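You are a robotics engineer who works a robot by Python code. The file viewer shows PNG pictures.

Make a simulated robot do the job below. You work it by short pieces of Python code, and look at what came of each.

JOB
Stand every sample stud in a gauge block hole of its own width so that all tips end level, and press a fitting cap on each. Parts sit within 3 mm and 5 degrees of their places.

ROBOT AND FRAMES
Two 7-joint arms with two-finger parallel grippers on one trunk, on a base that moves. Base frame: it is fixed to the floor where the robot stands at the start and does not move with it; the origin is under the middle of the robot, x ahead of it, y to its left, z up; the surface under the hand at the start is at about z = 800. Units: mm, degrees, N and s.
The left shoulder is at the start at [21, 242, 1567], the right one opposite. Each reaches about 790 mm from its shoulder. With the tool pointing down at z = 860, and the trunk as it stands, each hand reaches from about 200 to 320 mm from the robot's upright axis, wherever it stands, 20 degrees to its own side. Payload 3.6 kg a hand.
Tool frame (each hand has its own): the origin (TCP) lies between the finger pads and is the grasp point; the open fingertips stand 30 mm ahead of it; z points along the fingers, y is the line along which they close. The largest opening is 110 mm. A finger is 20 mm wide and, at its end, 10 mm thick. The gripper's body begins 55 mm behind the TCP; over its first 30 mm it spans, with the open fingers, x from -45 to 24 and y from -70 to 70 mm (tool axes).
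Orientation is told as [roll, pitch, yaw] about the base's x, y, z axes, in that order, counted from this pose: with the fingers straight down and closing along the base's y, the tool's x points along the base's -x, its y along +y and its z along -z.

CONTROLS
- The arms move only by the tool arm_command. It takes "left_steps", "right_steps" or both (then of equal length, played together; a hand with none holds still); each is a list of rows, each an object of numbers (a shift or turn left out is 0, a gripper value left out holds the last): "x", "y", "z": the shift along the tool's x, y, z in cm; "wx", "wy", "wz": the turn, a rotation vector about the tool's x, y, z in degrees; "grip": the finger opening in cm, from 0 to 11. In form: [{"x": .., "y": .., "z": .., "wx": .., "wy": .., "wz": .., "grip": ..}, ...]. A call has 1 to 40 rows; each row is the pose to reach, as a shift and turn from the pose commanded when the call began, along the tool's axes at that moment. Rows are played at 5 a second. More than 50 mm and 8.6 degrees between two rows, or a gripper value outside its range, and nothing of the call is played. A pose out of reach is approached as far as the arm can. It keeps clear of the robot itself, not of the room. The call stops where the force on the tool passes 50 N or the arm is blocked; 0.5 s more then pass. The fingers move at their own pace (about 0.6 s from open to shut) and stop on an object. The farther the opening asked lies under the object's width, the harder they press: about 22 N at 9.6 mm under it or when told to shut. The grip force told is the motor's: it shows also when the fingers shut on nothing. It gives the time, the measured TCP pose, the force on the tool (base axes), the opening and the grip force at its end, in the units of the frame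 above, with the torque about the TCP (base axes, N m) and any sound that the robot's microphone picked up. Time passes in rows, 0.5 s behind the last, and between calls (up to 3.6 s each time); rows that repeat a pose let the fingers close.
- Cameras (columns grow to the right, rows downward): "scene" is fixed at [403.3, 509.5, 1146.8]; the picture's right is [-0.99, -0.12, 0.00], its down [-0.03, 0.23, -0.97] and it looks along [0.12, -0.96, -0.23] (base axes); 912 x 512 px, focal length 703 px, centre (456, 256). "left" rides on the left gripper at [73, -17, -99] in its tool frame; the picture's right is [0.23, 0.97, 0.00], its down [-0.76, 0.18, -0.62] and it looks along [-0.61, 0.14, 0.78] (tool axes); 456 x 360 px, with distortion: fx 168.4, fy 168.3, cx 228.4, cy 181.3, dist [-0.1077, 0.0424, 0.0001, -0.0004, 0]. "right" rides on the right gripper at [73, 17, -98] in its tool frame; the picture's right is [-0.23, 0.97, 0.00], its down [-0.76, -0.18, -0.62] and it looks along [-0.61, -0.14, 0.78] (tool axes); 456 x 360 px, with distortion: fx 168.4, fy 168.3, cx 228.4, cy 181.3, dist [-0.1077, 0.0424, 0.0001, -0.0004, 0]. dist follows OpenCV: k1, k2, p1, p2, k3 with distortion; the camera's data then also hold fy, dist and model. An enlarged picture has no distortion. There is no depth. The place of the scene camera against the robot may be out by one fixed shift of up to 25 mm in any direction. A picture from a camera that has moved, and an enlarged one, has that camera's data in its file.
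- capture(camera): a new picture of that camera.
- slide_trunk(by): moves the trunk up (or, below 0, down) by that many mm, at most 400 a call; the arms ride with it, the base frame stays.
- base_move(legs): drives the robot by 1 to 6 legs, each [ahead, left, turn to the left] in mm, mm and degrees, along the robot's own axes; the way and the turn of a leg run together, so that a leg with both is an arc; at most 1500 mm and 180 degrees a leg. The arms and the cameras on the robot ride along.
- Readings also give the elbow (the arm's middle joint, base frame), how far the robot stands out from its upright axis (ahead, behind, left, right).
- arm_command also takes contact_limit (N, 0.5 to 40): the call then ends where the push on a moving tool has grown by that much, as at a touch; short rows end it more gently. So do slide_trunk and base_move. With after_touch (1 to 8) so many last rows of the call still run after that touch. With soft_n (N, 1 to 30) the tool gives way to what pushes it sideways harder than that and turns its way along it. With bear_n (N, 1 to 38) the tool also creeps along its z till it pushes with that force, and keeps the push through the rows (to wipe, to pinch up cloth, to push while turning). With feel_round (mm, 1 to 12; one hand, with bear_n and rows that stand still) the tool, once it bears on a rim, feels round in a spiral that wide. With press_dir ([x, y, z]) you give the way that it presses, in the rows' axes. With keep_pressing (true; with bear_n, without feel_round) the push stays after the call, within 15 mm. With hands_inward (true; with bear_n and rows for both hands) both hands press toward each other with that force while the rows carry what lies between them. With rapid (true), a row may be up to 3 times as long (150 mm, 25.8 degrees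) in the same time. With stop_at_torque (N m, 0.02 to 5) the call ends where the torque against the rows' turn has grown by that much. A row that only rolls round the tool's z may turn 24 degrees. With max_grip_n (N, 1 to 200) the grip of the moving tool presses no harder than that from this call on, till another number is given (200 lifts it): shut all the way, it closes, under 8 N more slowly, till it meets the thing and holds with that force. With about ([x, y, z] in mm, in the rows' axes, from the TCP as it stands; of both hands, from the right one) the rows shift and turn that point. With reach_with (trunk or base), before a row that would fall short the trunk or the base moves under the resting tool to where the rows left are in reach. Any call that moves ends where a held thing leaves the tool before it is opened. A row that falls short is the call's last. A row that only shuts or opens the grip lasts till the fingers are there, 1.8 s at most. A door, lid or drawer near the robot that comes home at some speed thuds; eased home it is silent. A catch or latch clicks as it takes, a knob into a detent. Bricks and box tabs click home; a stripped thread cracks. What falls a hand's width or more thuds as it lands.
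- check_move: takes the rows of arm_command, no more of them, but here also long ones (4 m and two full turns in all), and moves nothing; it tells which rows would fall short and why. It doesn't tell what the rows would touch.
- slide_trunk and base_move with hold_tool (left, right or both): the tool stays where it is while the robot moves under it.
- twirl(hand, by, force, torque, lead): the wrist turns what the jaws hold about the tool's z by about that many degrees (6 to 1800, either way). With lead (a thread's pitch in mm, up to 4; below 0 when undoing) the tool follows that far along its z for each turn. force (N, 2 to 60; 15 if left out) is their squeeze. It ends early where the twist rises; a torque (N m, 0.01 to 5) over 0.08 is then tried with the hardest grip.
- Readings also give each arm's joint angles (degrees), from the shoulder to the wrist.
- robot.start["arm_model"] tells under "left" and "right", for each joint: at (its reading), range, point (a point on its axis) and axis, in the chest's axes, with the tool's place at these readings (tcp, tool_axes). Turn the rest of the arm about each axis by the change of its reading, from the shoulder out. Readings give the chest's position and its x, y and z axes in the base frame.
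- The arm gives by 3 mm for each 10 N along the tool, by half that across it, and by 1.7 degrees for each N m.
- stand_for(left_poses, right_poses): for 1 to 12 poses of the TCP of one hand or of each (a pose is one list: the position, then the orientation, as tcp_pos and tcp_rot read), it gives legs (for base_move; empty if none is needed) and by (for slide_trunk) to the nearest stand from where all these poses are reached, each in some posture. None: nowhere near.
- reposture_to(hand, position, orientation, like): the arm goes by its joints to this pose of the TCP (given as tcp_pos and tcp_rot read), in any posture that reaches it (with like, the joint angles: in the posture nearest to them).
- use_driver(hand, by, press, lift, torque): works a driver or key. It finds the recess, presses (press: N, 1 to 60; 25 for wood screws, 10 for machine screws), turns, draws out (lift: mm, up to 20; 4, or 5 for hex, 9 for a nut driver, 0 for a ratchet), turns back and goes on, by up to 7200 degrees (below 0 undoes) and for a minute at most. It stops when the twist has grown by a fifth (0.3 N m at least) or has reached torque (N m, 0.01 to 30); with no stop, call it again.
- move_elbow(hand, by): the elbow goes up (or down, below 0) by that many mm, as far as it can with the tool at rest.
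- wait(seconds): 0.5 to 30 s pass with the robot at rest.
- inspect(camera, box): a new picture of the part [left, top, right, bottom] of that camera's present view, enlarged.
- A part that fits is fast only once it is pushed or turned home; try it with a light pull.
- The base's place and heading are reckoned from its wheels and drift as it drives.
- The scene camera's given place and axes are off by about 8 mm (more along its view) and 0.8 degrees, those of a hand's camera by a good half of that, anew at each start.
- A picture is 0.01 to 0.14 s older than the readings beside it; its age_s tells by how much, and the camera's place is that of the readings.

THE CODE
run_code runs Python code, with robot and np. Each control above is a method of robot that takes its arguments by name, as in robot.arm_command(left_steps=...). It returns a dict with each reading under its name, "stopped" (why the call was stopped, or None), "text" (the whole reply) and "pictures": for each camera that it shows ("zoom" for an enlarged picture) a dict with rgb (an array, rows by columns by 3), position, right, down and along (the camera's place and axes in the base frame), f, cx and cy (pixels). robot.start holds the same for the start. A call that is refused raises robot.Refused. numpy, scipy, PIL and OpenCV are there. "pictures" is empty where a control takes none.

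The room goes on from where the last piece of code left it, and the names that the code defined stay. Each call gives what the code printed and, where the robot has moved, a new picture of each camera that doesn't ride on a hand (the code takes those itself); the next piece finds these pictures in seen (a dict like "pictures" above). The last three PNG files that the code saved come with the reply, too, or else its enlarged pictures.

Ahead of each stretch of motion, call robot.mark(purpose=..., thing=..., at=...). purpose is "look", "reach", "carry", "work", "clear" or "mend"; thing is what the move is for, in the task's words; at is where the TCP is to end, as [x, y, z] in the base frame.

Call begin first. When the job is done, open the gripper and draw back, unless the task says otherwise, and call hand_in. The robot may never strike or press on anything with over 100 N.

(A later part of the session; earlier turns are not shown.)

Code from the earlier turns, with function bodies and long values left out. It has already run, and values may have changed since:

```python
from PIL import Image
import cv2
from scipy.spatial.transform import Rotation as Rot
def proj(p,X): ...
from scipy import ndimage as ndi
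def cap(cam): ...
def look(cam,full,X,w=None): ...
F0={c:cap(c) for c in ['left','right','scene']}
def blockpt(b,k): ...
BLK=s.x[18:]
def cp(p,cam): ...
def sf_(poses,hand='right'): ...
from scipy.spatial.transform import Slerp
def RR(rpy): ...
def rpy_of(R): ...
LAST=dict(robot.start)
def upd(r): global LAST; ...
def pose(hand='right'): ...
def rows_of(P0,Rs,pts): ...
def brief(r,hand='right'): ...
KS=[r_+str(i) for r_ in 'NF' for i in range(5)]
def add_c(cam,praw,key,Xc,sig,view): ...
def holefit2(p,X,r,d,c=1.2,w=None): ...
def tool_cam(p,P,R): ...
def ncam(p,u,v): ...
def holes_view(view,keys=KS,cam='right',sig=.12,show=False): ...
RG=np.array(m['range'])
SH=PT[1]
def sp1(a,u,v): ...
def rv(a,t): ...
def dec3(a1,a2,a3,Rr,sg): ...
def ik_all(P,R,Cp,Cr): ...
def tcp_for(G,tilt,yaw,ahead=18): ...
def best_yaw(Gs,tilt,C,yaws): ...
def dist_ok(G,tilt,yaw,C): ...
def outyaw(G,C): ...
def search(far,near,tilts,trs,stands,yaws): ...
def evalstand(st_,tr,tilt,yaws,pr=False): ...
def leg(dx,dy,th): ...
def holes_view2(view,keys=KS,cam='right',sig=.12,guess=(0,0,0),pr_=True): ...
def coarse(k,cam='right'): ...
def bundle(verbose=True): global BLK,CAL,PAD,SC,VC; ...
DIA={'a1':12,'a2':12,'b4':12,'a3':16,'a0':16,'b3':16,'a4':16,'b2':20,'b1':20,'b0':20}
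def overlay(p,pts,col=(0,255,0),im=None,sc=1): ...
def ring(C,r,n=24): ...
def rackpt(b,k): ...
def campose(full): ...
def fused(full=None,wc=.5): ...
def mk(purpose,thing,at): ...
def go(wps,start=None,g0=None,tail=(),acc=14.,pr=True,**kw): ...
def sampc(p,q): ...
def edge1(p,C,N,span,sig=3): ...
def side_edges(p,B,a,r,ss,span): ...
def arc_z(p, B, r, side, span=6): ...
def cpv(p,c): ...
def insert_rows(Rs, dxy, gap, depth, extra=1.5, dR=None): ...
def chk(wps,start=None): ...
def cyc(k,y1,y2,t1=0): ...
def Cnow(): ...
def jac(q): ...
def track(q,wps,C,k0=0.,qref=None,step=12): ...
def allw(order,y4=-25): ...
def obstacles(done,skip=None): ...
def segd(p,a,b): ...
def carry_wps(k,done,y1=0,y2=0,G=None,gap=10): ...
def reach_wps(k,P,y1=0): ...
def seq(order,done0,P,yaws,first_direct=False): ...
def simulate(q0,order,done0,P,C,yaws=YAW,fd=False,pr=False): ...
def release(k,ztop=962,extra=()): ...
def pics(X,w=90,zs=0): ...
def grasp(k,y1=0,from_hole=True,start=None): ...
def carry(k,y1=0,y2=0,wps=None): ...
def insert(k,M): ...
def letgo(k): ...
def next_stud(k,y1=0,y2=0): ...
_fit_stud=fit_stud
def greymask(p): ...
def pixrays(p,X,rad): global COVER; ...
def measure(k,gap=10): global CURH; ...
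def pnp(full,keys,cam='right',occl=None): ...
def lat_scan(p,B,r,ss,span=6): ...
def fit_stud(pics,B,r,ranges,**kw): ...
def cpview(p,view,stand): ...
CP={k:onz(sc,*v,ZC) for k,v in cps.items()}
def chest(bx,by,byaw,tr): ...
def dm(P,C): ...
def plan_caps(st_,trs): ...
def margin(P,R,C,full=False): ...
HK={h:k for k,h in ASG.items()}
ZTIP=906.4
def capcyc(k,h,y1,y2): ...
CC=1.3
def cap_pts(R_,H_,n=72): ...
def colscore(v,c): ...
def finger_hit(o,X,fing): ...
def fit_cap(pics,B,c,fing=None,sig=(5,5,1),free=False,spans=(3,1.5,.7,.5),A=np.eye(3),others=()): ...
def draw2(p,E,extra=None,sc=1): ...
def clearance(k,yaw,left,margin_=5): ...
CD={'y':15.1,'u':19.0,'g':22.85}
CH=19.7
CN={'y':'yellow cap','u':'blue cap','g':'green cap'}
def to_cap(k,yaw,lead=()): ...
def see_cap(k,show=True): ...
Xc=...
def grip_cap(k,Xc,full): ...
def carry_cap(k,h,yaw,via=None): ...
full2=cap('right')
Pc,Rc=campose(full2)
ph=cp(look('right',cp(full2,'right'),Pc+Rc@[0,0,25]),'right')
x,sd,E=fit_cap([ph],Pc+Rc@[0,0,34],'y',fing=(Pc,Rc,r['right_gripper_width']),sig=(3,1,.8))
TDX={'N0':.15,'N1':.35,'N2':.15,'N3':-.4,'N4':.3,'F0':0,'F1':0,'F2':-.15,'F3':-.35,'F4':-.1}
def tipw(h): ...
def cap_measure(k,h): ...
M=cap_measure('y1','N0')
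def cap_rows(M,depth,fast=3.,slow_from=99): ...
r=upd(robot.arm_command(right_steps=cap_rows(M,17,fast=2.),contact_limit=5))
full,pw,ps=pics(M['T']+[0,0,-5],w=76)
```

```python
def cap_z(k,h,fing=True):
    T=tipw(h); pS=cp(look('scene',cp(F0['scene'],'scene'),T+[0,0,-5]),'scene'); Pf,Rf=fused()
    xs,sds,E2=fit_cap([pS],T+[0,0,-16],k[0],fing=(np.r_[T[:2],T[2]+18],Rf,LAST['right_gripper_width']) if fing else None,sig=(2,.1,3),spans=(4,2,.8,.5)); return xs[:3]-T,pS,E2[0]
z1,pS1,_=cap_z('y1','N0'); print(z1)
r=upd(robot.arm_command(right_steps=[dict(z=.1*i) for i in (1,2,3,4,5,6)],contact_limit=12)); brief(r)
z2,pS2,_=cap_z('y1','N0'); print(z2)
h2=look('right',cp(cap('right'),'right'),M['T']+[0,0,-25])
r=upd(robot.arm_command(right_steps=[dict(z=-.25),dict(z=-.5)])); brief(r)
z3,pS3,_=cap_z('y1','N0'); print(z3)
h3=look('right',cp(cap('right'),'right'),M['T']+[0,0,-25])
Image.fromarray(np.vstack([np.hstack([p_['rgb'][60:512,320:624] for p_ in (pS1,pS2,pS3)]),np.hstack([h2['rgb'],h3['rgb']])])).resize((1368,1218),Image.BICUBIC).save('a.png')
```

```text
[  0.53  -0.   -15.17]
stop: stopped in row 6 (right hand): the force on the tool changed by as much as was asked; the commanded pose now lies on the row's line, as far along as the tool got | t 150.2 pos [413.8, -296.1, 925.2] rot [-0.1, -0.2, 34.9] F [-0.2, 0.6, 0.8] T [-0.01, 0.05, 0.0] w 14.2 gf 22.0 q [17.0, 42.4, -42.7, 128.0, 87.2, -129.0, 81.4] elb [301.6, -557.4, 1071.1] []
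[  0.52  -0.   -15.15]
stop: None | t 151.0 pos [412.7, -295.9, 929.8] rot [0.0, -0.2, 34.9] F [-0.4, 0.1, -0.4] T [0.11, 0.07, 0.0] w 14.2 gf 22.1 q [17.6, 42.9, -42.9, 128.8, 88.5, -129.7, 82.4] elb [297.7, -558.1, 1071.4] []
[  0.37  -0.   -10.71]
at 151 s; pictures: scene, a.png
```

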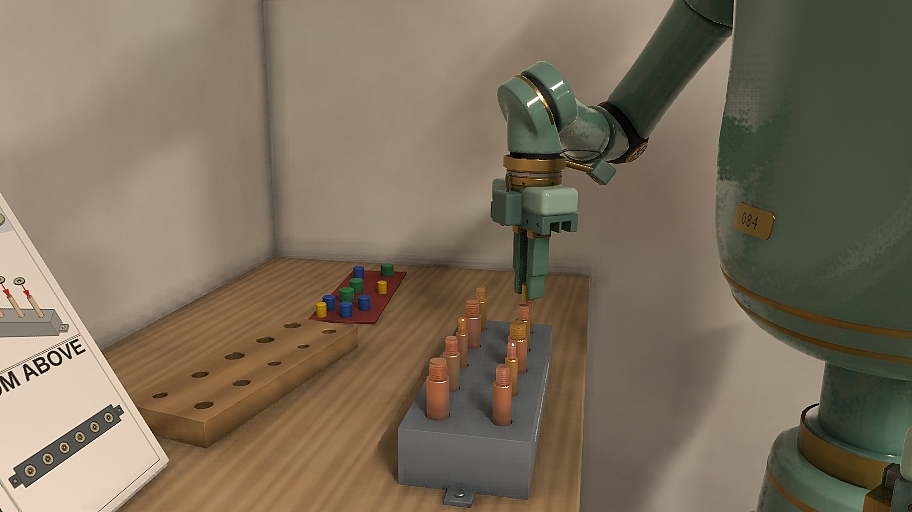

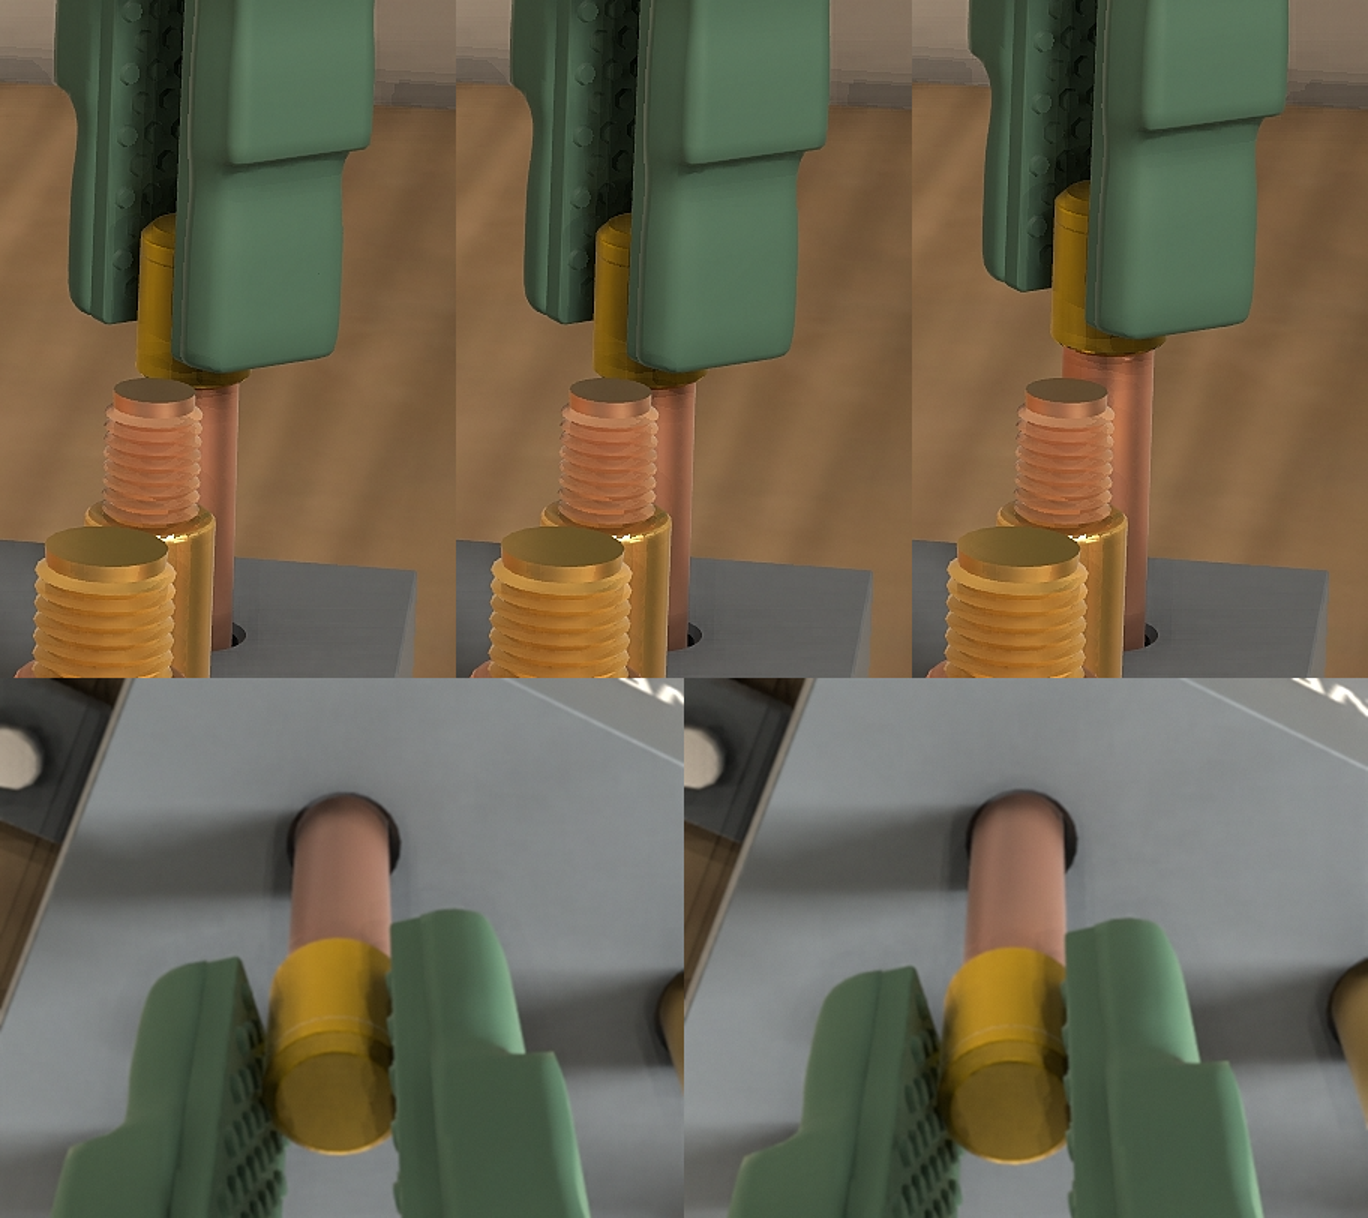

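```python
CAPD={}
def set_back(k,h,up=5.):
    r=upd(robot.arm_command(right_steps=[dict(z=up*.05),dict(z=up*.1+.05)])); brief(r)
    mk('clear',CN[k[0]]+', seated on its stud',pose()[0])
    r=upd(robot.arm_command(right_steps=[dict(grip=(CD[k[0]]+11)/10)])); CAPD[k]=h
    print('seated at',cap_z(k,h)[0])
def away(k):
    P0,_=fused(); u=(CP[k]-P0)[:2]; D=np.linalg.norm(u); u/=D
    # stay high until the last stud is behind
    s=max([segd(blockpt(BLK,h)[:2],P0[:2],CP[k][:2])[1]*D+45 for h in KS if segd(blockpt(BLK,h)[:2],P0[:2],CP[k][:2])[0]<55])
    return [dict(p=np.r_[P0[:2],960],b=12,v=25),dict(p=np.r_[P0[:2]+u*s,956],b=30)]
set_back('y1','N0')
OFFC=np.array([1.4,.3,0]); 
for k in CP: CP[k]=CP[k]+OFFC
left=[k for k in CP if k not in CAPD]; print({y:float(clearance('u2',y,left)) for y in range(0,61,10)})
r=to_cap('u2',25,away('u2'))
if r: Xc,full=see_cap('u2')
```

```text
stop: None | t 152.2 pos [413.1, -295.9, 924.5] rot [0.0, -0.1, 34.9] F [-2.2, -0.3, 4.3] T [-0.04, 0.1, 0.0] w 14.2 gf 22.0 q [17.2, 42.5, -42.9, 127.8, 87.4, -128.9, 81.3] elb [297.7, -557.7, 1072.1] []
seated at [ -0.18  -0.   -15.07]
{0: 5.5, 10: 7.4, 20: 10.0, 30: 9.4, 40: 10.6, 50: 9.9, 60: 5.7}
stop: None | t 156.5 pos [687.0, -461.1, 863.1] rot [0.1, -0.1, 25.1] F [0.3, -0.5, -0.3] T [0.02, 0.0, -0.03] w 29.5 gf 0.1 q [44.6, 31.5, -26.3, 46.9, 70.9, -98.5, 13.9] elb [402.5, -487.9, 1117.8] []
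u2 hand view [ 684.51 -459.84  804.93] diff [-0.23  0.63  0.53] sd [0.3  0.09 0.57] 62 in tool [ 1.64  1.31 57.89]
at 156 s; pictures: scene, a.png
```

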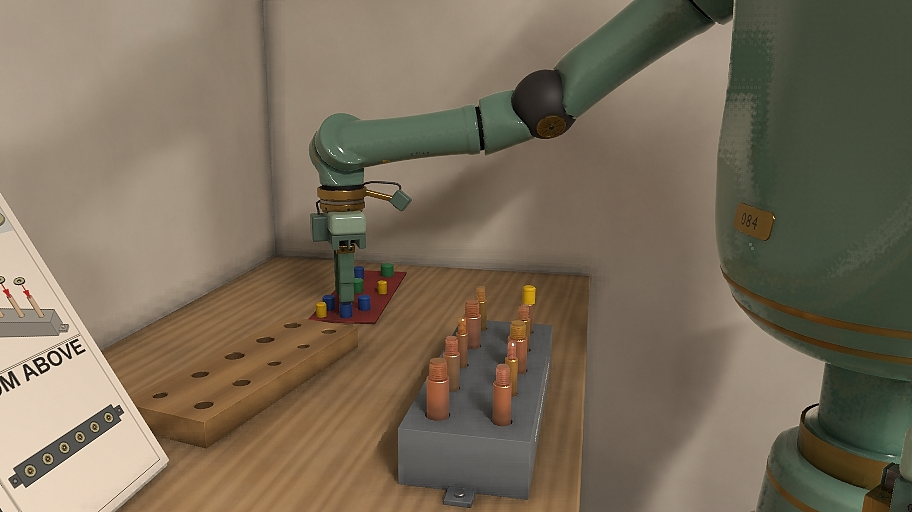

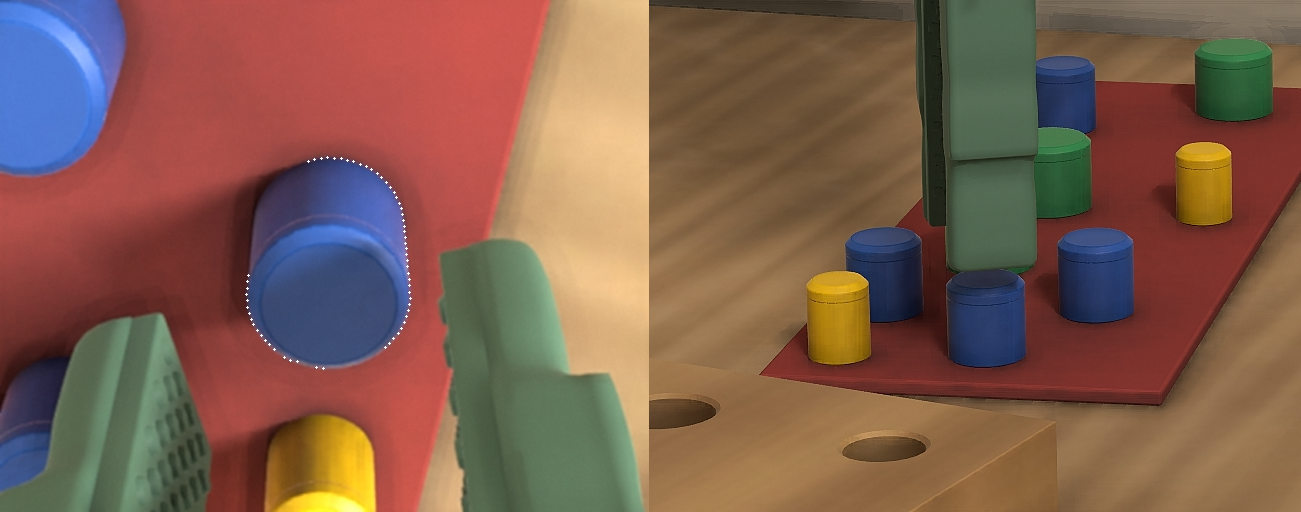

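```python
def thread_x(pS,T,r):
    # symmetry axis of the thread in the scene picture
    ss=np.linspace(-11,-3,30); Cc=T+np.outer(ss,[0,0,1]); n=np.cross([0,0,1],T-pS['position']); n/=np.linalg.norm(n)
    t=np.arange(-r-3,r+3,.05); v=sampc(pS,proj(pS,Cc[:,None]+n*t[None,:,None])).mean(0)
    g=ndi.gaussian_filter1d(v,6,axis=0,order=1); lum=g.mean(1,keepdims=True); g=np.sqrt(lum[:,0]**2+4*((g-lum)**2).sum(1))
    o=np.arange(-1,1,.02); sc_=np.interp(o+r-2.3,t,g)*np.interp(o-r+2.3,t,g); return o[np.argmax(sc_)]
def cap_measure(k,h,inh):
    c=k[0]; T=tipw(h); r=DIA[HK[h]]/2; full=cap('right'); Pc,Rc=campose(full); Pf,Rf=fused(full); w=LAST['right_gripper_width']
    ph=cp(look('right',cp(full,'right'),T+[0,0,-4]),'right'); pS=cp(look('scene',cp(F0['scene'],'scene'),T+[0,0,5]),'scene')
    xh=Pc+Rc@inh
    S0_=np.r_[T[:2],ZTIP-22]; n,o=lat_scan(ph,S0_,r,np.linspace(-22,-2,20),span=6); S0_[:2]+=n*o
    Sh,ln,rb,e,Es=_fit_stud([ph],S0_,r,[(-24,-2)],lean_sig=.05,spans=(.8,.5))
    nh=np.cross([0,0,1],Sh-ph['position'])[:2]; nh/=np.linalg.norm(nh); lh=nh@(xh[:2]-Sh[:2])
    g0=np.r_[T[:2]+(xh[:2]-Sh[:2]),xh[2]]
    for it in range(3):
        sh=g0-xh; xs,sds,E2=fit_cap([pS],g0,c,fing=(Pc+sh,Rc,w),sig=(3,.3,2),spans=(3,1.5,.7) if it==0 else (.8,.5))
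        ns=np.cross([0,0,1],T-pS['position'])[:2]; ns/=np.linalg.norm(ns); ls=ns@(xs[:2]-T[:2])
        d=np.linalg.solve(np.array([nh,ns]),[lh,ls]); g0=np.r_[T[:2]+d,xs[2]]
    print(k,h,'stud seen at',(Sh-T)[:2],'rb',rb,e,'| offset',d,'hand only',xh[:2]-Sh[:2],'gap',round(xs[2]-ZTIP,2),round(xh[2]-ZTIP,2),'sd',sds,len(E2[0]),'thread',round(thread_x(pS,T,r),2),'rpy',rpy_of(Rf))
    a=overlay(ph,np.vstack([[e for e,_ in Es[0]],ring(xh,CD[c]/2),ring(xh+[0,0,CH-CC],CD[c]/2)]),sc=1.4223)[:512]
    b=overlay(pS,ring(T,r-3),col=(255,0,255),im=draw2(pS,E2[0][::2],sc=1.707),sc=1.707)[181:693,522:1034]
    Image.fromarray(np.hstack([a,b])).save('a.png')
    return dict(d=d,gap=xs[2]-ZTIP,R=Rf,P=Pf,T=T)
def take_cap(k,h,yaw,Xc,full,via=None):
    r=grip_cap(k,Xc,full)
    f2=cap('right'); Pc,Rc=campose(f2); ph=cp(look('right',cp(f2,'right'),Pc+Rc@[0,0,25]),'right')
    x,sd,E=fit_cap([ph],Pc+Rc@[0,0,34],k[0],fing=(Pc,Rc,r['right_gripper_width']),sig=(3,.15,.6)); inh=Rc.T@(x[:3]-Pc); print('held',inh,sd,len(E[0]))
    if r['stopped'] or abs(r['right_gripper_width']-(CD[k[0]]-.9))>1: print('grip odd'); pics(Xc,w=90); return None
    r=carry_cap(k,h,yaw,via)
    if r is None or r['stopped']: return None
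    M=cap_measure(k,h,inh); M['inh']=inh; return M
M=take_cap('u2','N1',35,Xc,full)
```

```text
stop: None | t 158.1 pos [685.0, -459.7, 839.9] rot [-0.2, -0.1, 25.0] F [-0.2, -0.4, 0.1] T [-0.03, -0.01, 0.01] w 18.0 gf 20.7 q [45.3, 29.5, -27.4, 41.1, 67.9, -92.8, 9.9] elb [409.2, -478.4, 1116.4] []
held [ 0.26 -0.03 35.4 ] [0.26 0.13 0.41] 30
stop: None | t 161.5 pos [417.7, -236.3, 949.1] rot [0.2, 0.1, 34.9] F [-0.1, -0.6, -0.1] T [-0.02, 0.0, 0.01] w 18.0 gf 19.9 q [28.9, 33.8, -51.9, 125.2, 97.1, -139.8, 97.4] elb [341.4, -504.2, 1064.5] []
u2 N1 stud seen at [-0.69 -0.98] rb [-0.09] [0.04 0.08] | offset [-1.74  2.73] hand only [-0.48  3.15] gap 8.87 6.63 sd [0.06 0.3  0.11] 59 thread 0.04 rpy [ 0.23  0.   34.81]
at 161 s; pictures: scene, a.png
```

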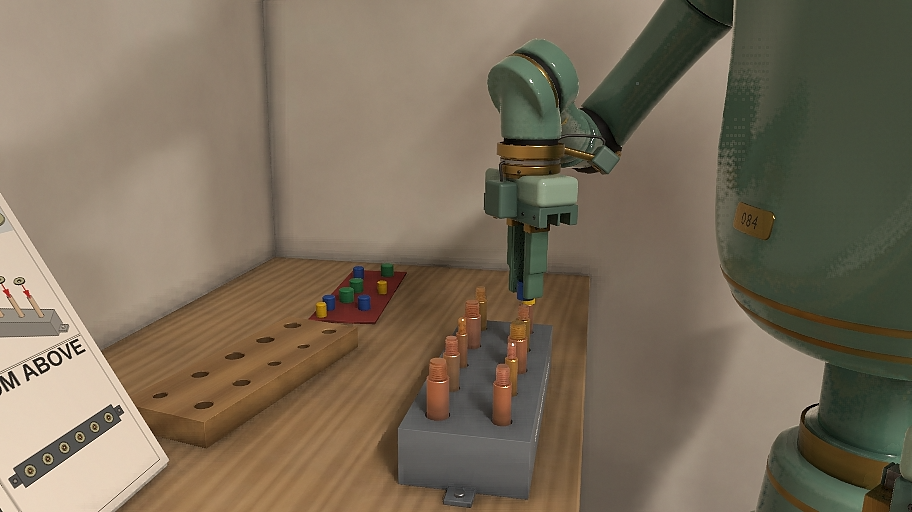

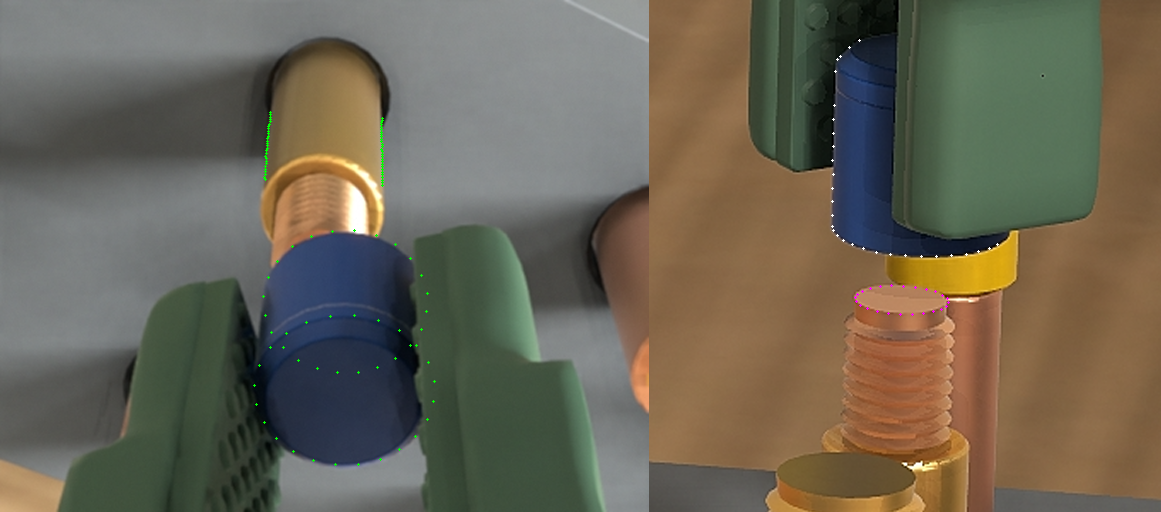

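```python
def press(k,h,M,lim=10):
    mk('work',CN[k[0]]+', pressed home on its stud and tried with a light pull',M['T']+[0,0,19])
    r=upd(robot.arm_command(right_steps=cap_rows(M,20,fast=3.,slow_from=11),contact_limit=lim)); brief(r)
    z1,pS1,_=cap_z(k,h); on=M['P'][2]-fused()[0][2]-M['gap']; print('on by',round(on,1),z1)
    h1=look('right',cp(cap('right'),'right'),M['T']+[0,0,-22])
    if not(r.get('heard') and 'snap' in str(r.get('heard')) and on>13):
        print('NOT SEATED?'); Image.fromarray(np.hstack([cv2.resize(h1['rgb'],(648,512)),pS1['rgb'][:,200:712]])).save('a.png'); return False
    r=upd(robot.arm_command(right_steps=[dict(z=-.2),dict(z=-.45)])); brief(r)
    z2,pS2,_=cap_z(k,h); h2=look('right',cp(cap('right'),'right'),M['T']+[0,0,-22]); print('pulled',z2)
    Image.fromarray(np.hstack([h1['rgb'][:,90:366],h2['rgb'][:,90:366]]+[p_['rgb'][76:436,336:576] for p_ in (pS1,pS2)])).resize((1548,540),Image.BICUBIC).save('a.png')
    return True
press('u2','N1',M)
```

```text
stop: stopped in row 14 (right hand): the force on the tool changed by as much as was asked; the commanded pose now lies on the row's line, as far along as the tool got | t 164.7 pos [418.2, -239.0, 925.4] rot [0.0, 0.0, 35.0] F [-0.5, 1.8, 1.7] T [0.14, -0.01, -0.03] w 18.0 gf 20.9 q [24.7, 33.1, -50.1, 122.4, 89.5, -135.3, 89.9] elb [326.6, -504.8, 1051.4] [('heard', 'snap')]
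on by 14.5 [ -0.09  -0.   -14.94]
stop: None | t 165.6 pos [418.8, -238.9, 928.2] rot [0.3, 0.0, 34.8] F [-0.9, 1.6, -2.1] T [0.18, 0.04, 0.04] w 18.0 gf 20.4 q [25.2, 33.4, -50.2, 122.9, 90.6, -135.6, 90.7] elb [327.3, -505.9, 1054.5] []
pulled [ -0.08  -0.   -11.56]
at 166 s; pictures: scene, a.png
```

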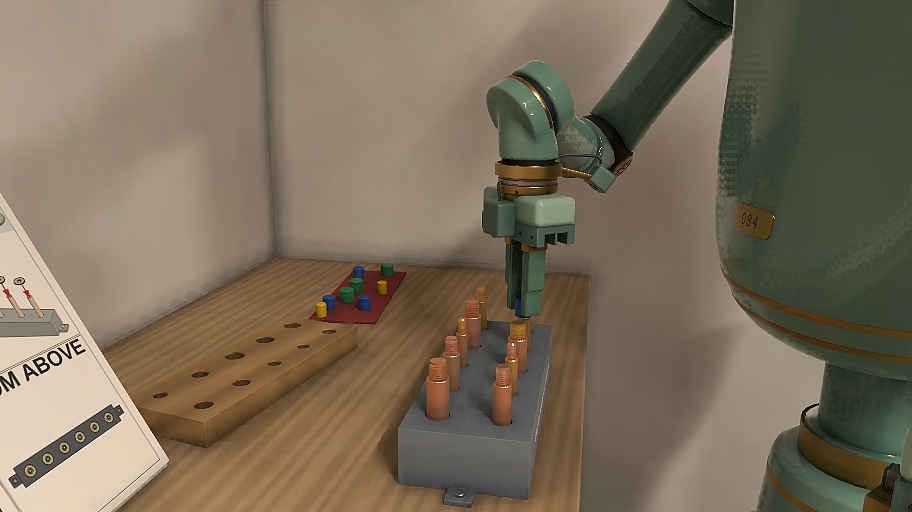

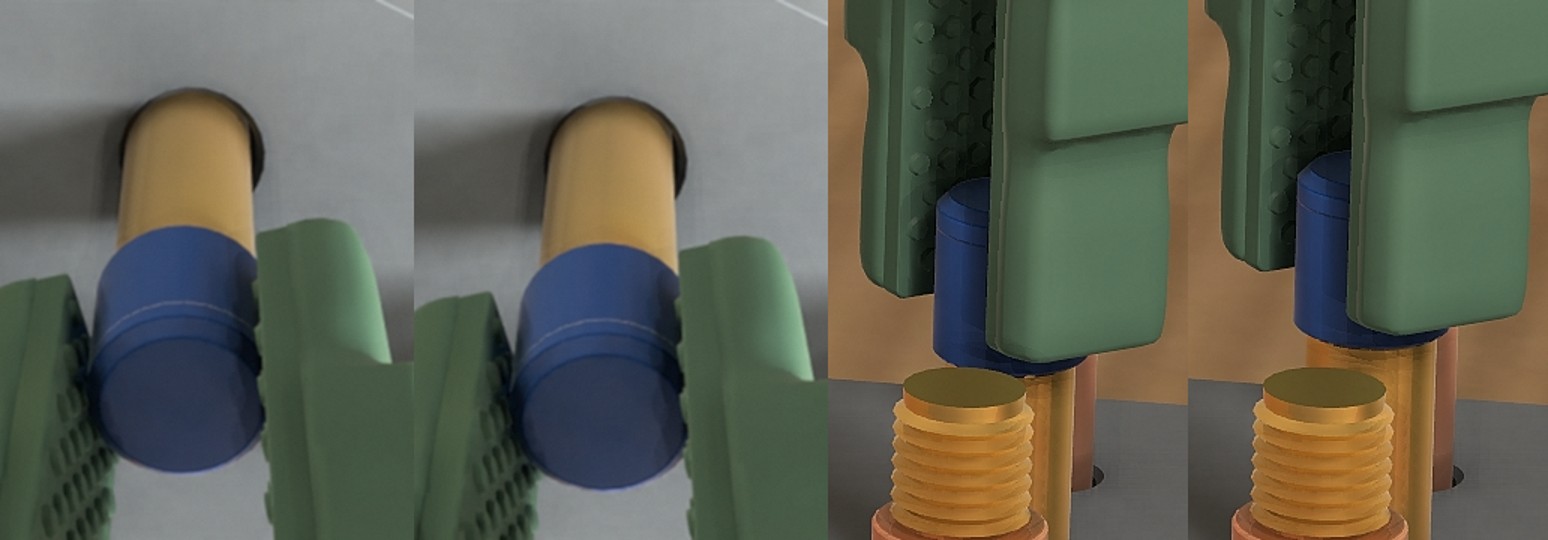

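```python
def next_cap(k,h,y1,y2):
    left=[j for j in CP if j not in CAPD]; print('clearance',clearance(k,y1,left))
    r=to_cap(k,y1,away(k))
    if r is None or r['stopped']: return None
    Xc,full=see_cap(k)
    if np.linalg.norm(Xc-CP[k])>4: print('cap not where expected'); return None
    return take_cap(k,h,y2,Xc,full)
set_back('u2','N1',4.5)
M=next_cap('u1','F0',20,40)
```

```text
stop: None | t 166.3 pos [418.1, -238.4, 926.0] rot [0.2, -0.2, 34.9] F [-1.2, 2.8, 1.9] T [0.17, 0.1, 0.0] w 18.0 gf 20.8 q [24.7, 33.2, -50.1, 122.4, 89.5, -134.9, 89.7] elb [327.3, -504.8, 1055.3] []
seated at [ -0.32  -0.   -15.08]
clearance 12.3
stop: None | t 170.3 pos [666.9, -498.4, 864.6] rot [0.1, -0.1, 20.3] F [0.2, -0.3, -0.3] T [-0.03, -0.02, -0.01] w 29.3 gf 0.0 q [38.5, 36.0, -21.6, 53.7, 72.7, -100.8, 18.4] elb [382.2, -515.1, 1105.2] []
u1 hand view [ 666.56 -498.11  804.82] diff [-0.12 -0.02  0.42] sd [0.31 0.07 0.55] 75 in tool [ 0.42 -0.26 59.42]
stop: None | t 171.9 pos [668.3, -498.7, 838.5] rot [0.1, -0.1, 20.3] F [0.7, -0.1, -0.6] T [0.02, -0.01, -0.02] w 18.4 gf 21.7 q [39.6, 33.8, -22.8, 46.8, 69.3, -94.4, 13.2] elb [389.1, -504.5, 1106.1] []
held [-0.51  0.07 33.51] [0.27 0.08 0.41] 41
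stop: None | t 174.8 pos [470.9, -298.7, 946.2] rot [-0.1, 0.3, 39.9] F [-0.1, 0.5, 0.7] T [0.01, 0.0, -0.02] w 18.4 gf 22.2 q [24.6, 40.1, -39.1, 120.0, 96.0, -134.4, 73.9] elb [324.7, -539.3, 1077.8] []
u1 F0 stud seen at [-1.56 -0.55] rb [-0.11] [0.05 0.1 ] | offset [-0.46  0.67] hand only [0.98 1.34] gap 7.76 6.61 sd [0.07 0.3  0.1 ] 36 thread -0.6 rpy [-0.04  0.22 39.89]
at 175 s; pictures: scene, a.png
```

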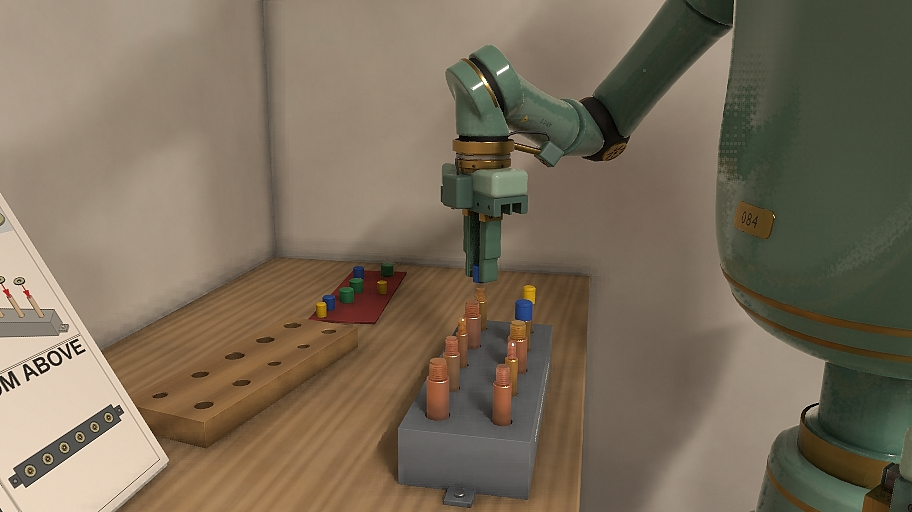

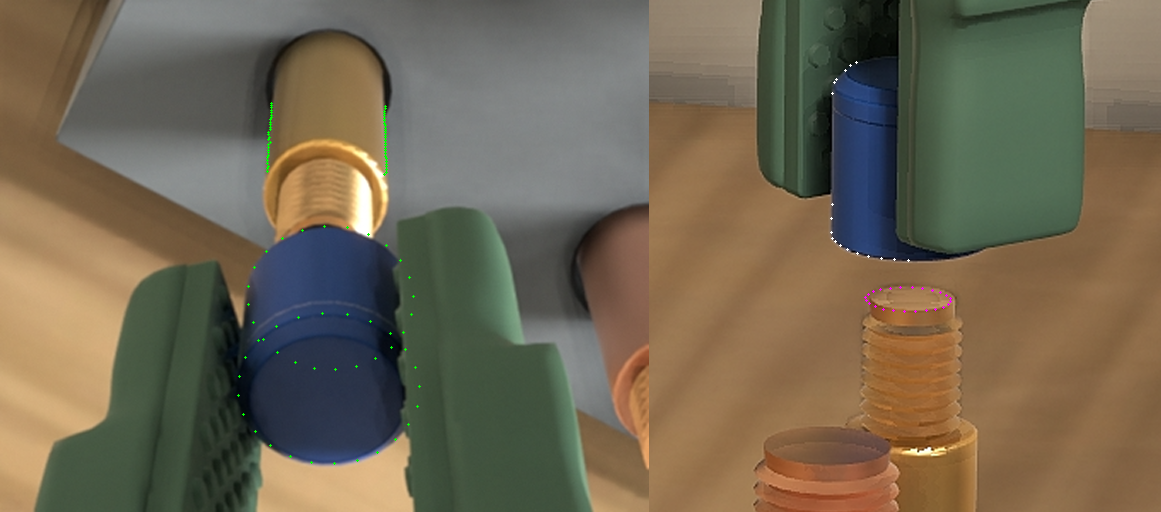

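```python
_cap_measure=cap_measure
def cap_measure(k,h,inh):
    T=tipw(h); pS=cp(look('scene',cp(F0['scene'],'scene'),T+[0,0,5]),'scene')
    TDX[h]=float(np.clip(TDX[h]+.8*thread_x(pS,T,DIA[HK[h]]/2),-.6,.6))
    return _cap_measure(k,h,inh)
M=cap_measure('u1','F0',M['inh'])
press('u1','F0',M)
```

```text
u1 F0 stud seen at [-1.39 -0.62] rb [-0.13] [0.06 0.11] | offset [0.   0.82] hand only [1.29 1.41] gap 7.78 6.61 sd [0.07 0.3  0.1 ] 36 thread -0.1 rpy [-0.04  0.22 39.89]
stop: stopped in row 14 (right hand): the force on the tool changed by as much as was asked; the commanded pose now lies on the row's line, as far along as the tool got | t 178.1 pos [471.1, -299.4, 924.6] rot [-0.4, 0.3, 39.9] F [-0.3, 0.1, 2.1] T [-0.04, 0.02, 0.0] w 18.4 gf 21.8 q [21.1, 37.9, -37.5, 117.3, 89.6, -131.6, 68.6] elb [313.9, -533.6, 1066.5] [('heard', 'snap')]
on by 14.2 [  0.45  -0.   -15.49]
stop: None | t 178.7 pos [471.1, -298.8, 927.3] rot [-0.3, 0.1, 39.8] F [-0.8, -1.8, -1.5] T [-0.1, 0.03, 0.0] w 18.4 gf 22.2 q [21.5, 38.3, -37.6, 117.9, 90.5, -131.9, 69.3] elb [314.4, -535.7, 1068.3] []
pulled [  0.39   0.   -12.54]
at 179 s; pictures: scene, a.png
```

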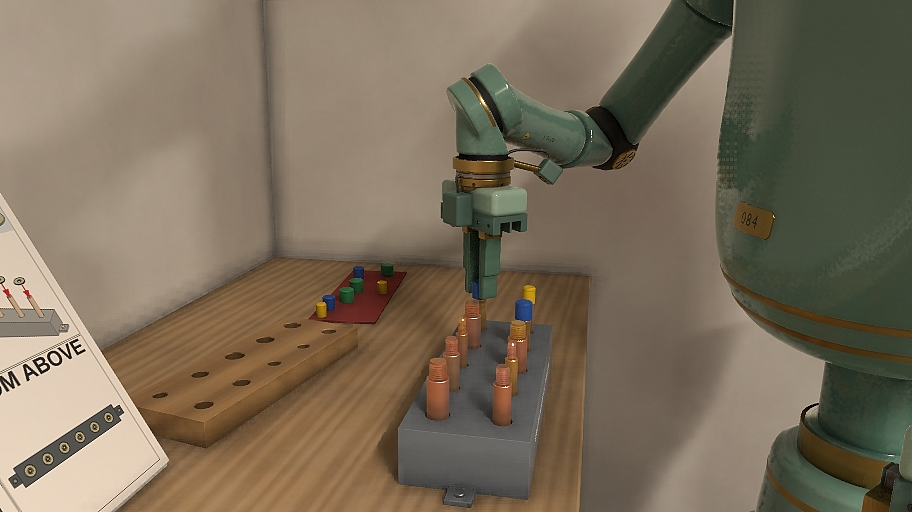

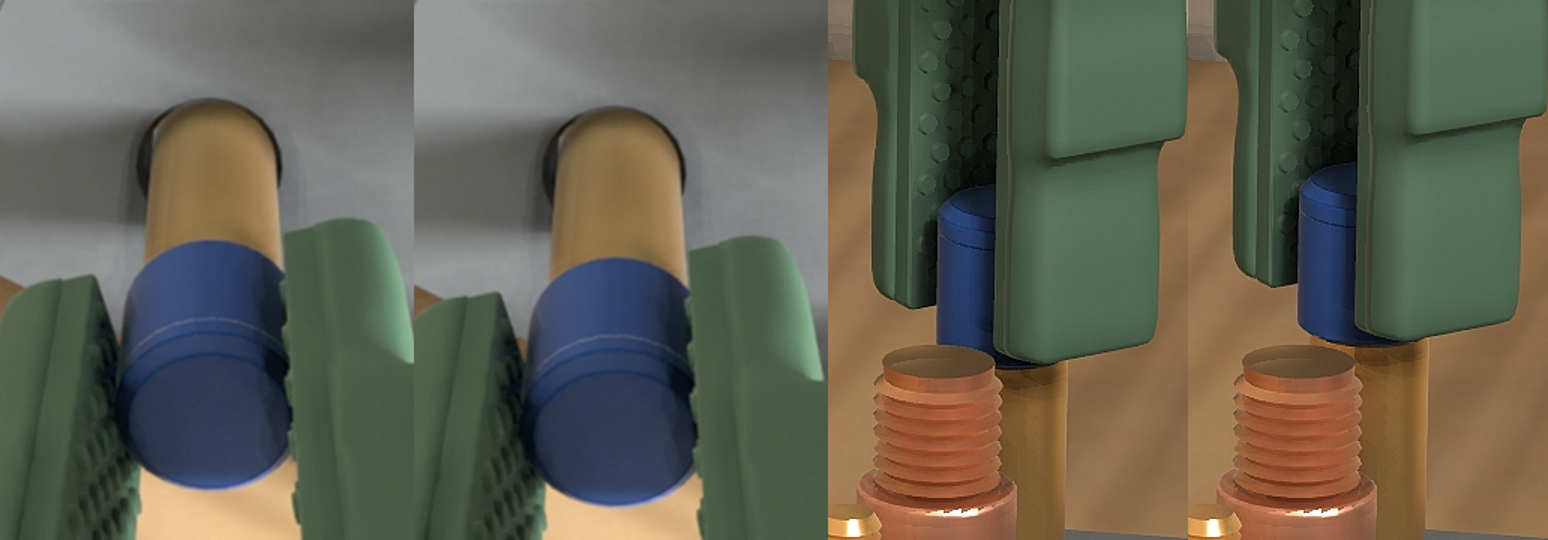

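```python
def chest(bx,by,byaw,tr):
    t=-tr; pit=.12+.85*(t/140)**2.23; x=.4+6.55*(pit-.12)
    A=Rot.from_euler('z',byaw,degrees=True).as_matrix()
    return np.array([bx,by,0])+A@[x,0,1567-t],A@Rot.from_euler('y',pit,degrees=True).as_matrix()
def via_for(k,h):
    H=blockpt(BLK,h); c=CP[k]
    a=np.array([H[0]+(75 if h[0]=='F' else 115),H[1]-70]); u=a-c[:2]; D=np.linalg.norm(u); u/=D
    return [dict(p=np.r_[c[:2]+u*min(150,D*.6),945],b=60),dict(p=np.r_[a,957],b=50)]
def capcyc(k,h,y1,y2):
    c=CP[k]; H=blockpt(BLK,h); v=via_for(k,h)
    return [dict(p=[c[0],c[1],880],R=RR([0,0,y1])),dict(p=[c[0],c[1],838]),dict(p=[c[0],c[1],888])]+v+[dict(p=[H[0],H[1],957],R=RR([0,0,y2])),dict(p=[H[0],H[1],922]),dict(p=[H[0],H[1],957]),v[1]]
def simc(q0,jobs,C):
    out=[]; q_=q0
    for j in jobs:
        q_,log,w=track(q_,capcyc(*j),C,step=20); Q=np.array([l[0] for l in log]); El=np.array([l[1] for l in log]); mg=np.minimum(Q-RG[:,0],RG[:,1]-Q); mg[:,3]=np.minimum(144-Q[:,3],Q[:,3]-20)
        out.append('%s>%s %d(j%d) y%d z%d'%(j[0],j[1],mg.min(),np.argmin(mg.min(0))+1,El[:,1].min(),El[:,2].min()))
    return q_,' | '.join(out)
left=[j for j in CP if j not in CAPD]
for k in ['g2','g1','y2','y0','u3']:
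    print(k,{y:float(clearance(k,y,left)) for y in range(-30,61,15)}); left.remove(k)
J1=[('g2','N2',20,35),('g1','F1',20,40),('y2','F2',20,40),('y0','N3',20,35),('u3','F3',20,40)]; J2=[('g0','F4',-60,-30),('u0','N4',-45,-30)]
for tr,J in [(-340,J1),(-380,J1),(-420,J1+J2),(-450,J1+J2),(-480,J2)]:
    C=chest(77.1,-163.6,13.6,tr); print(tr,C[0]+C[1]@SH)
    s_=ik_all(np.r_[CP[J[0][0]][:2],880],RR([0,0,J[0][2]]),*C); q,ok,E,Ec,d=s_
    for i in range(len(q)):
        if ok[i] and -90<q[i,2]<-10 and i%2==0 and np.min(np.minimum(q[i]-RG[:,0],RG[:,1]-q[i]))>3: print('  ',np.round(q[i]),simc(q[i],J,C)[1])
```

```text
g2 {-30: 7.6, -15: 8.0, 0: 6.4, 15: 9.0, 30: 12.1, 45: 13.8, 60: 12.8}
g1 {-30: 22.7, -15: 26.3, 0: 26.9, 15: 24.4, 30: 19.1, 45: 12.5, 60: 8.6}
y2 {-30: 1.2, -15: 1.9, 0: 2.9, 15: 1.5, 30: 1.6, 45: 6.1, 60: 11.5}
y0 {-30: 49.9, -15: 51.0, 0: 51.6, 15: 50.0, 30: 50.8, 45: 53.8, 60: 58.7}
u3 {-30: 23.5, -15: 29.6, 0: 33.5, 15: 33.8, 30: 30.5, 45: 24.4, 60: 19.4}
-340 [ 192.27 -384.1  1225.17]
   [ 71.  55. -78.  57. 109. -90.  21.] g2>N2 16(j4) y-597 z1126 | g1>F1 18(j4) y-618 z1125 | y2>F2 26(j4) y-562 z1116 | y0>N3 26(j4) y-624 z1125 | u3>F3 27(j4) y-561 z1112
   [  58.   51.  -49.   57.   98. -102.   24.] g2>N2 16(j4) y-589 z1074 | g1>F1 18(j4) y-610 z1071 | y2>F2 26(j4) y-546 z1056 | y0>N3 26(j4) y-607 z1048 | u3>F3 22(j6) y-531 z1036
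   [  49.   44.  -25.   57.   86. -114.   24.] g2>N2 16(j4) y-567 z1033 | g1>F1 17(j6) y-576 z1022 | y2>F2 6(j6) y-501 z1005 | y0>N3 1(j6) y-540 z1004 | u3>F3 -82(j6) y-400 z998
-380 [ 203.22 -381.45 1184.58]
   [ 78.  61. -81.  66. 113. -94.  27.] g2>N2 12(j4) y-605 z1112 | g1>F1 14(j4) y-626 z1111 | y2>F2 22(j4) y-570 z1098 | y0>N3 22(j4) y-636 z1118 | u3>F3 31(j4) y-569 z1091
   [  60.   56.  -48.   66.  103. -109.   31.] g2>N2 12(j4) y-597 z1065 | g1>F1 14(j4) y-618 z1056 | y2>F2 22(j4) y-554 z1041 | y0>N3 22(j4) y-619 z1039 | u3>F3 18(j6) y-540 z1024
   [  50.   48.  -23.   66.   94. -123.   33.] g2>N2 12(j4) y-580 z1027 | g1>F1 14(j4) y-592 z1016 | y2>F2 8(j6) y-525 z997 | y0>N3 -53(j6) y-464 z962 | u3>F3 -32(j2) y-451 z986
-420 [ 215.67 -378.44 1143.92]
   [ 88.  66. -87.  73. 117. -98.  31.] g2>N2 9(j4) y-611 z1098 | g1>F1 11(j4) y-631 z1097 | y2>F2 19(j4) y-576 z1083 | y0>N3 20(j4) y-645 z1104 | u3>F3 28(j4) y-584 z1074 | g0>F4 -12(j7) y-648 z1098 | u0>N4 -11(j7) y-628 z1077
   [  64.   61.  -49.   73.  110. -115.   37.] g2>N2 9(j4) y-604 z1044 | g1>F1 11(j4) y-624 z1042 | y2>F2 19(j4) y-561 z1010 | y0>N3 20(j4) y-630 z1024 | u3>F3 16(j6) y-551 z983 | g0>F4 -27(j7) y-639 z1024 | u0>N4 -27(j7) y-589 z1019
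   [  52.   52.  -22.   73.  103. -132.   42.] g2>N2 9(j4) y-591 z995 | g1>F1 11(j4) y-606 z987 | y2>F2 5(j6) y-543 z953 | y0>N3 -35(j6) y-601 z920 | u3>F3 -48(j6) y-546 z947 | g0>F4 -28(j7) y-635 z1019 | u0>N4 -28(j7) y-584 z1015
-450 [ 226.01 -375.94 1113.37]
   [  69.   65.  -50.   78.  115. -119.   41.] g2>N2 7(j4) y-608 z1030 | g1>F1 9(j4) y-628 z1027 | y2>F2 16(j4) y-566 z989 | y0>N3 18(j4) y-639 z1014 | u3>F3 15(j6) y-558 z954 | g0>F4 -30(j7) y-644 z1021 | u0>N4 -30(j7) y-603 z994
   [  55.   55.  -22.   78.  111. -139.   49.] g2>N2 7(j4) y-596 z972 | g1>F1 9(j4) y-615 z960 | y2>F2 -1(j6) y-553 z922 | y0>N3 -12(j6) y-610 z907 | u3>F3 -29(j6) y-551 z915 | g0>F4 -32(j7) y-639 z1005 | u0>N4 -66(j6) y-603 z988
-480 [ 237.21 -373.23 1082.78]
   [  79.   79.  -61.   64.  121. -113.   94.] g0>F4 -25(j7) y-651 z1051 | u0>N4 -25(j7) y-627 z1010
   [  53.   71.  -19.   64.  113. -129.  101.] g0>F4 -35(j7) y-645 z1000 | u0>N4 -51(j6) y-614 z951
at 179 s; pictures: none, as the robot has not moved
```

```python
print(sf_([[719,-664,838,0,0,-40],[674,-690,838,0,0,-60],[429,-63,930,0,0,20],[421,-179,950,0,0,35]]))
set_back('u1','F0',4.3)
P0,Rs=fused(); c=CP['g2']
w=[dict(p=np.r_[P0[:2],965],b=16,v=25),dict(p=np.r_[c[:2]-[6,-4],1040],R=RR([0,0,35]),g=CD['g']+10)]
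t=chk(w,start=(P0,Rs)); print(t)
if 'every row' in t:
    mk('reach','green cap',np.r_[c[:2],838]); r=go(w,start=(P0,Rs),acc=11)
```

```text
([], -300.0)
stop: None | t 179.4 pos [471.5, -298.8, 923.2] rot [-0.2, 0.1, 39.8] F [0.5, -1.1, 4.4] T [-0.12, 0.0, 0.0] w 18.4 gf 22.3 q [20.9, 38.1, -37.4, 117.3, 89.4, -131.0, 68.2] elb [315.6, -536.2, 1068.1] []
seated at [  0.18  -0.   -15.31]
every row is in reach
stop: None | t 183.5 pos [696.3, -527.4, 1042.2] rot [0.1, 0.1, 35.2] F [-0.1, 0.2, -0.2] T [-0.01, 0.0, 0.0] w 32.5 gf 0.1 q [52.6, 42.8, -18.3, 61.7, 94.1, -135.3, 22.0] elb [413.3, -540.6, 1169.6] []
at 183 s; pictures: scene, 548_zoom.png
```

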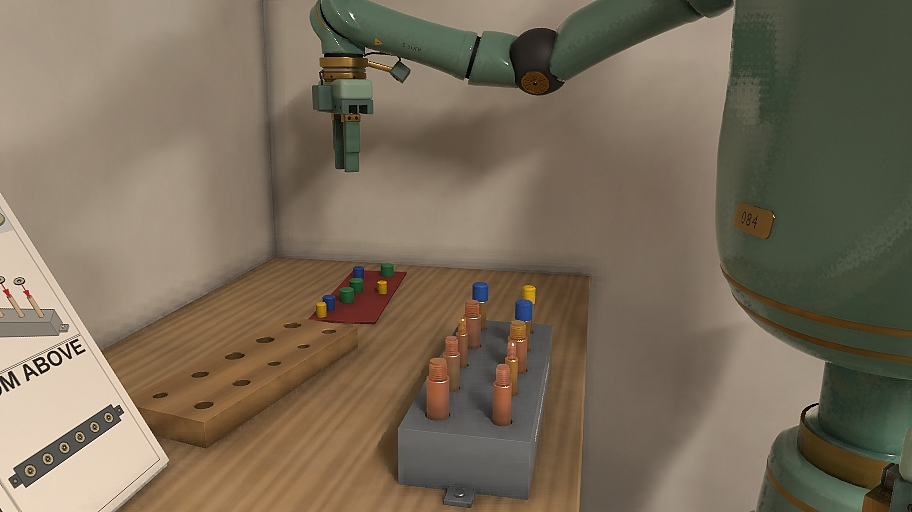

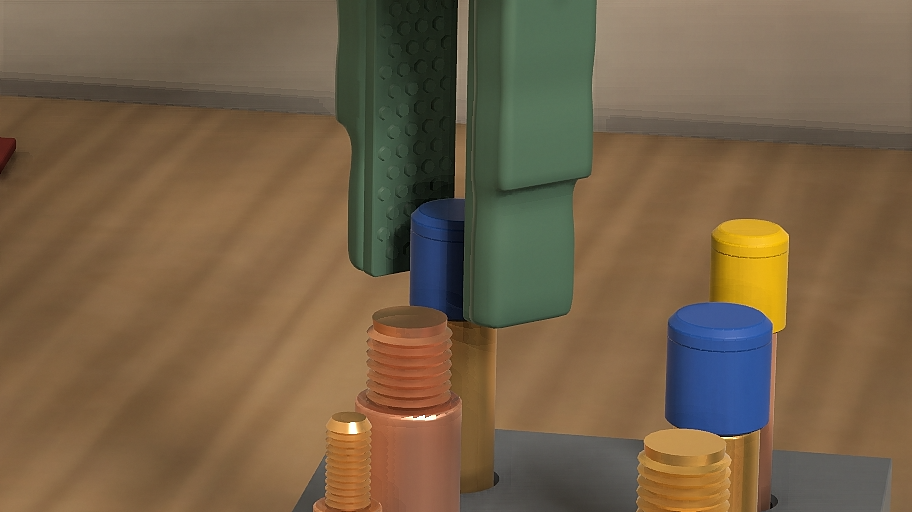

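```python
full=cap('right'); fc=cp(full,'right'); pw=cp(look('right',fc,[680,-720,805],w=150),'right')
im=overlay(pw,np.vstack([[[x,y,801] for x in np.arange(560,800,10) for y in (-749-(x-317)*.0709,)],ring(CP['g0']+[0,0,18.4],11.4),ring(CP['u0']+[0,0,18.4],9.5)]),sc=2); Image.fromarray(im).save('b.png')
for k in ['g0','u0','y0','g1']: see_cap(k,False)
mk('reach','green cap (the trunk sinks to reach it)',np.r_[c[:2],838])
r=upd(robot.slide_trunk(by=-158)); brief(r); print(r['chest position'],r['chest axes'],r['stands out'],r['trunk travel left (down, up)'],r['left_tcp_pos'],r['left_elbow'])
J=[('g2','N2',35,35),('g1','F1',20,40),('u3','F3',20,40),('y2','F2',20,40),('y0','N3',20,35),('g0','F4',-60,30),('u0','N4',-45,30)]
print(simc(r['right_joint angles'],J,Cnow())[1])
```

```text
g0 hand view [ 673.62 -687.52  807.22] diff [-0.21  2.29  2.82] sd [0.22 0.53 1.43] 29 in tool [ 111.1 -120.2  232.6]
u0 hand view [ 718.82 -662.04  805.69] diff [-0.43  1.8   1.29] sd [0.41 0.43 1.35] 66 in tool [  59.47 -125.36  234.08]
y0 hand view [ 657.53 -580.6   808.31] diff [-0.48  1.6   3.91] sd [0.95 0.6  7.93] 76 in tool [ 62.78 -23.48 232.05]
g1 hand view [ 702.24 -584.45  821.16] diff [-0.18  1.41 16.76] sd [0.71 0.26 3.21] 24 in tool [ 28.43 -52.26 219.01]
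stop: None | t 186.0 pos [696.2, -527.2, 884.0] rot [0.0, 0.0, 35.2] F [-0.1, 0.9, -0.6] T [0.01, 0.0, 0.0] w 32.5 gf 0.2 q [57.9, 59.8, -37.1, 76.6, 109.0, -121.8, 25.9] elb [416.6, -595.7, 1044.1] []
[142.2, -146.5, 1146.9] [[0.9549, 0.2318, -0.1855], [-0.236, 0.9718, -0.0001], [0.1803, 0.0438, 0.9826]] [576.0, 327.0, 619.0, 578.0] [-261.0, 502.0] [181.0, 214.1, 736.7] [34.6, 399.0, 1098.1]
g2>N2 9(j4) y-599 z1024 | g1>F1 10(j4) y-623 z1035 | u3>F3 22(j6) y-559 z1005 | y2>F2 17(j6) y-554 z985 | y0>N3 16(j6) y-609 z972 | g0>F4 -28(j7) y-637 z988 | u0>N4 -78(j6) y-584 z984
at 186 s; pictures: scene, b.png
```

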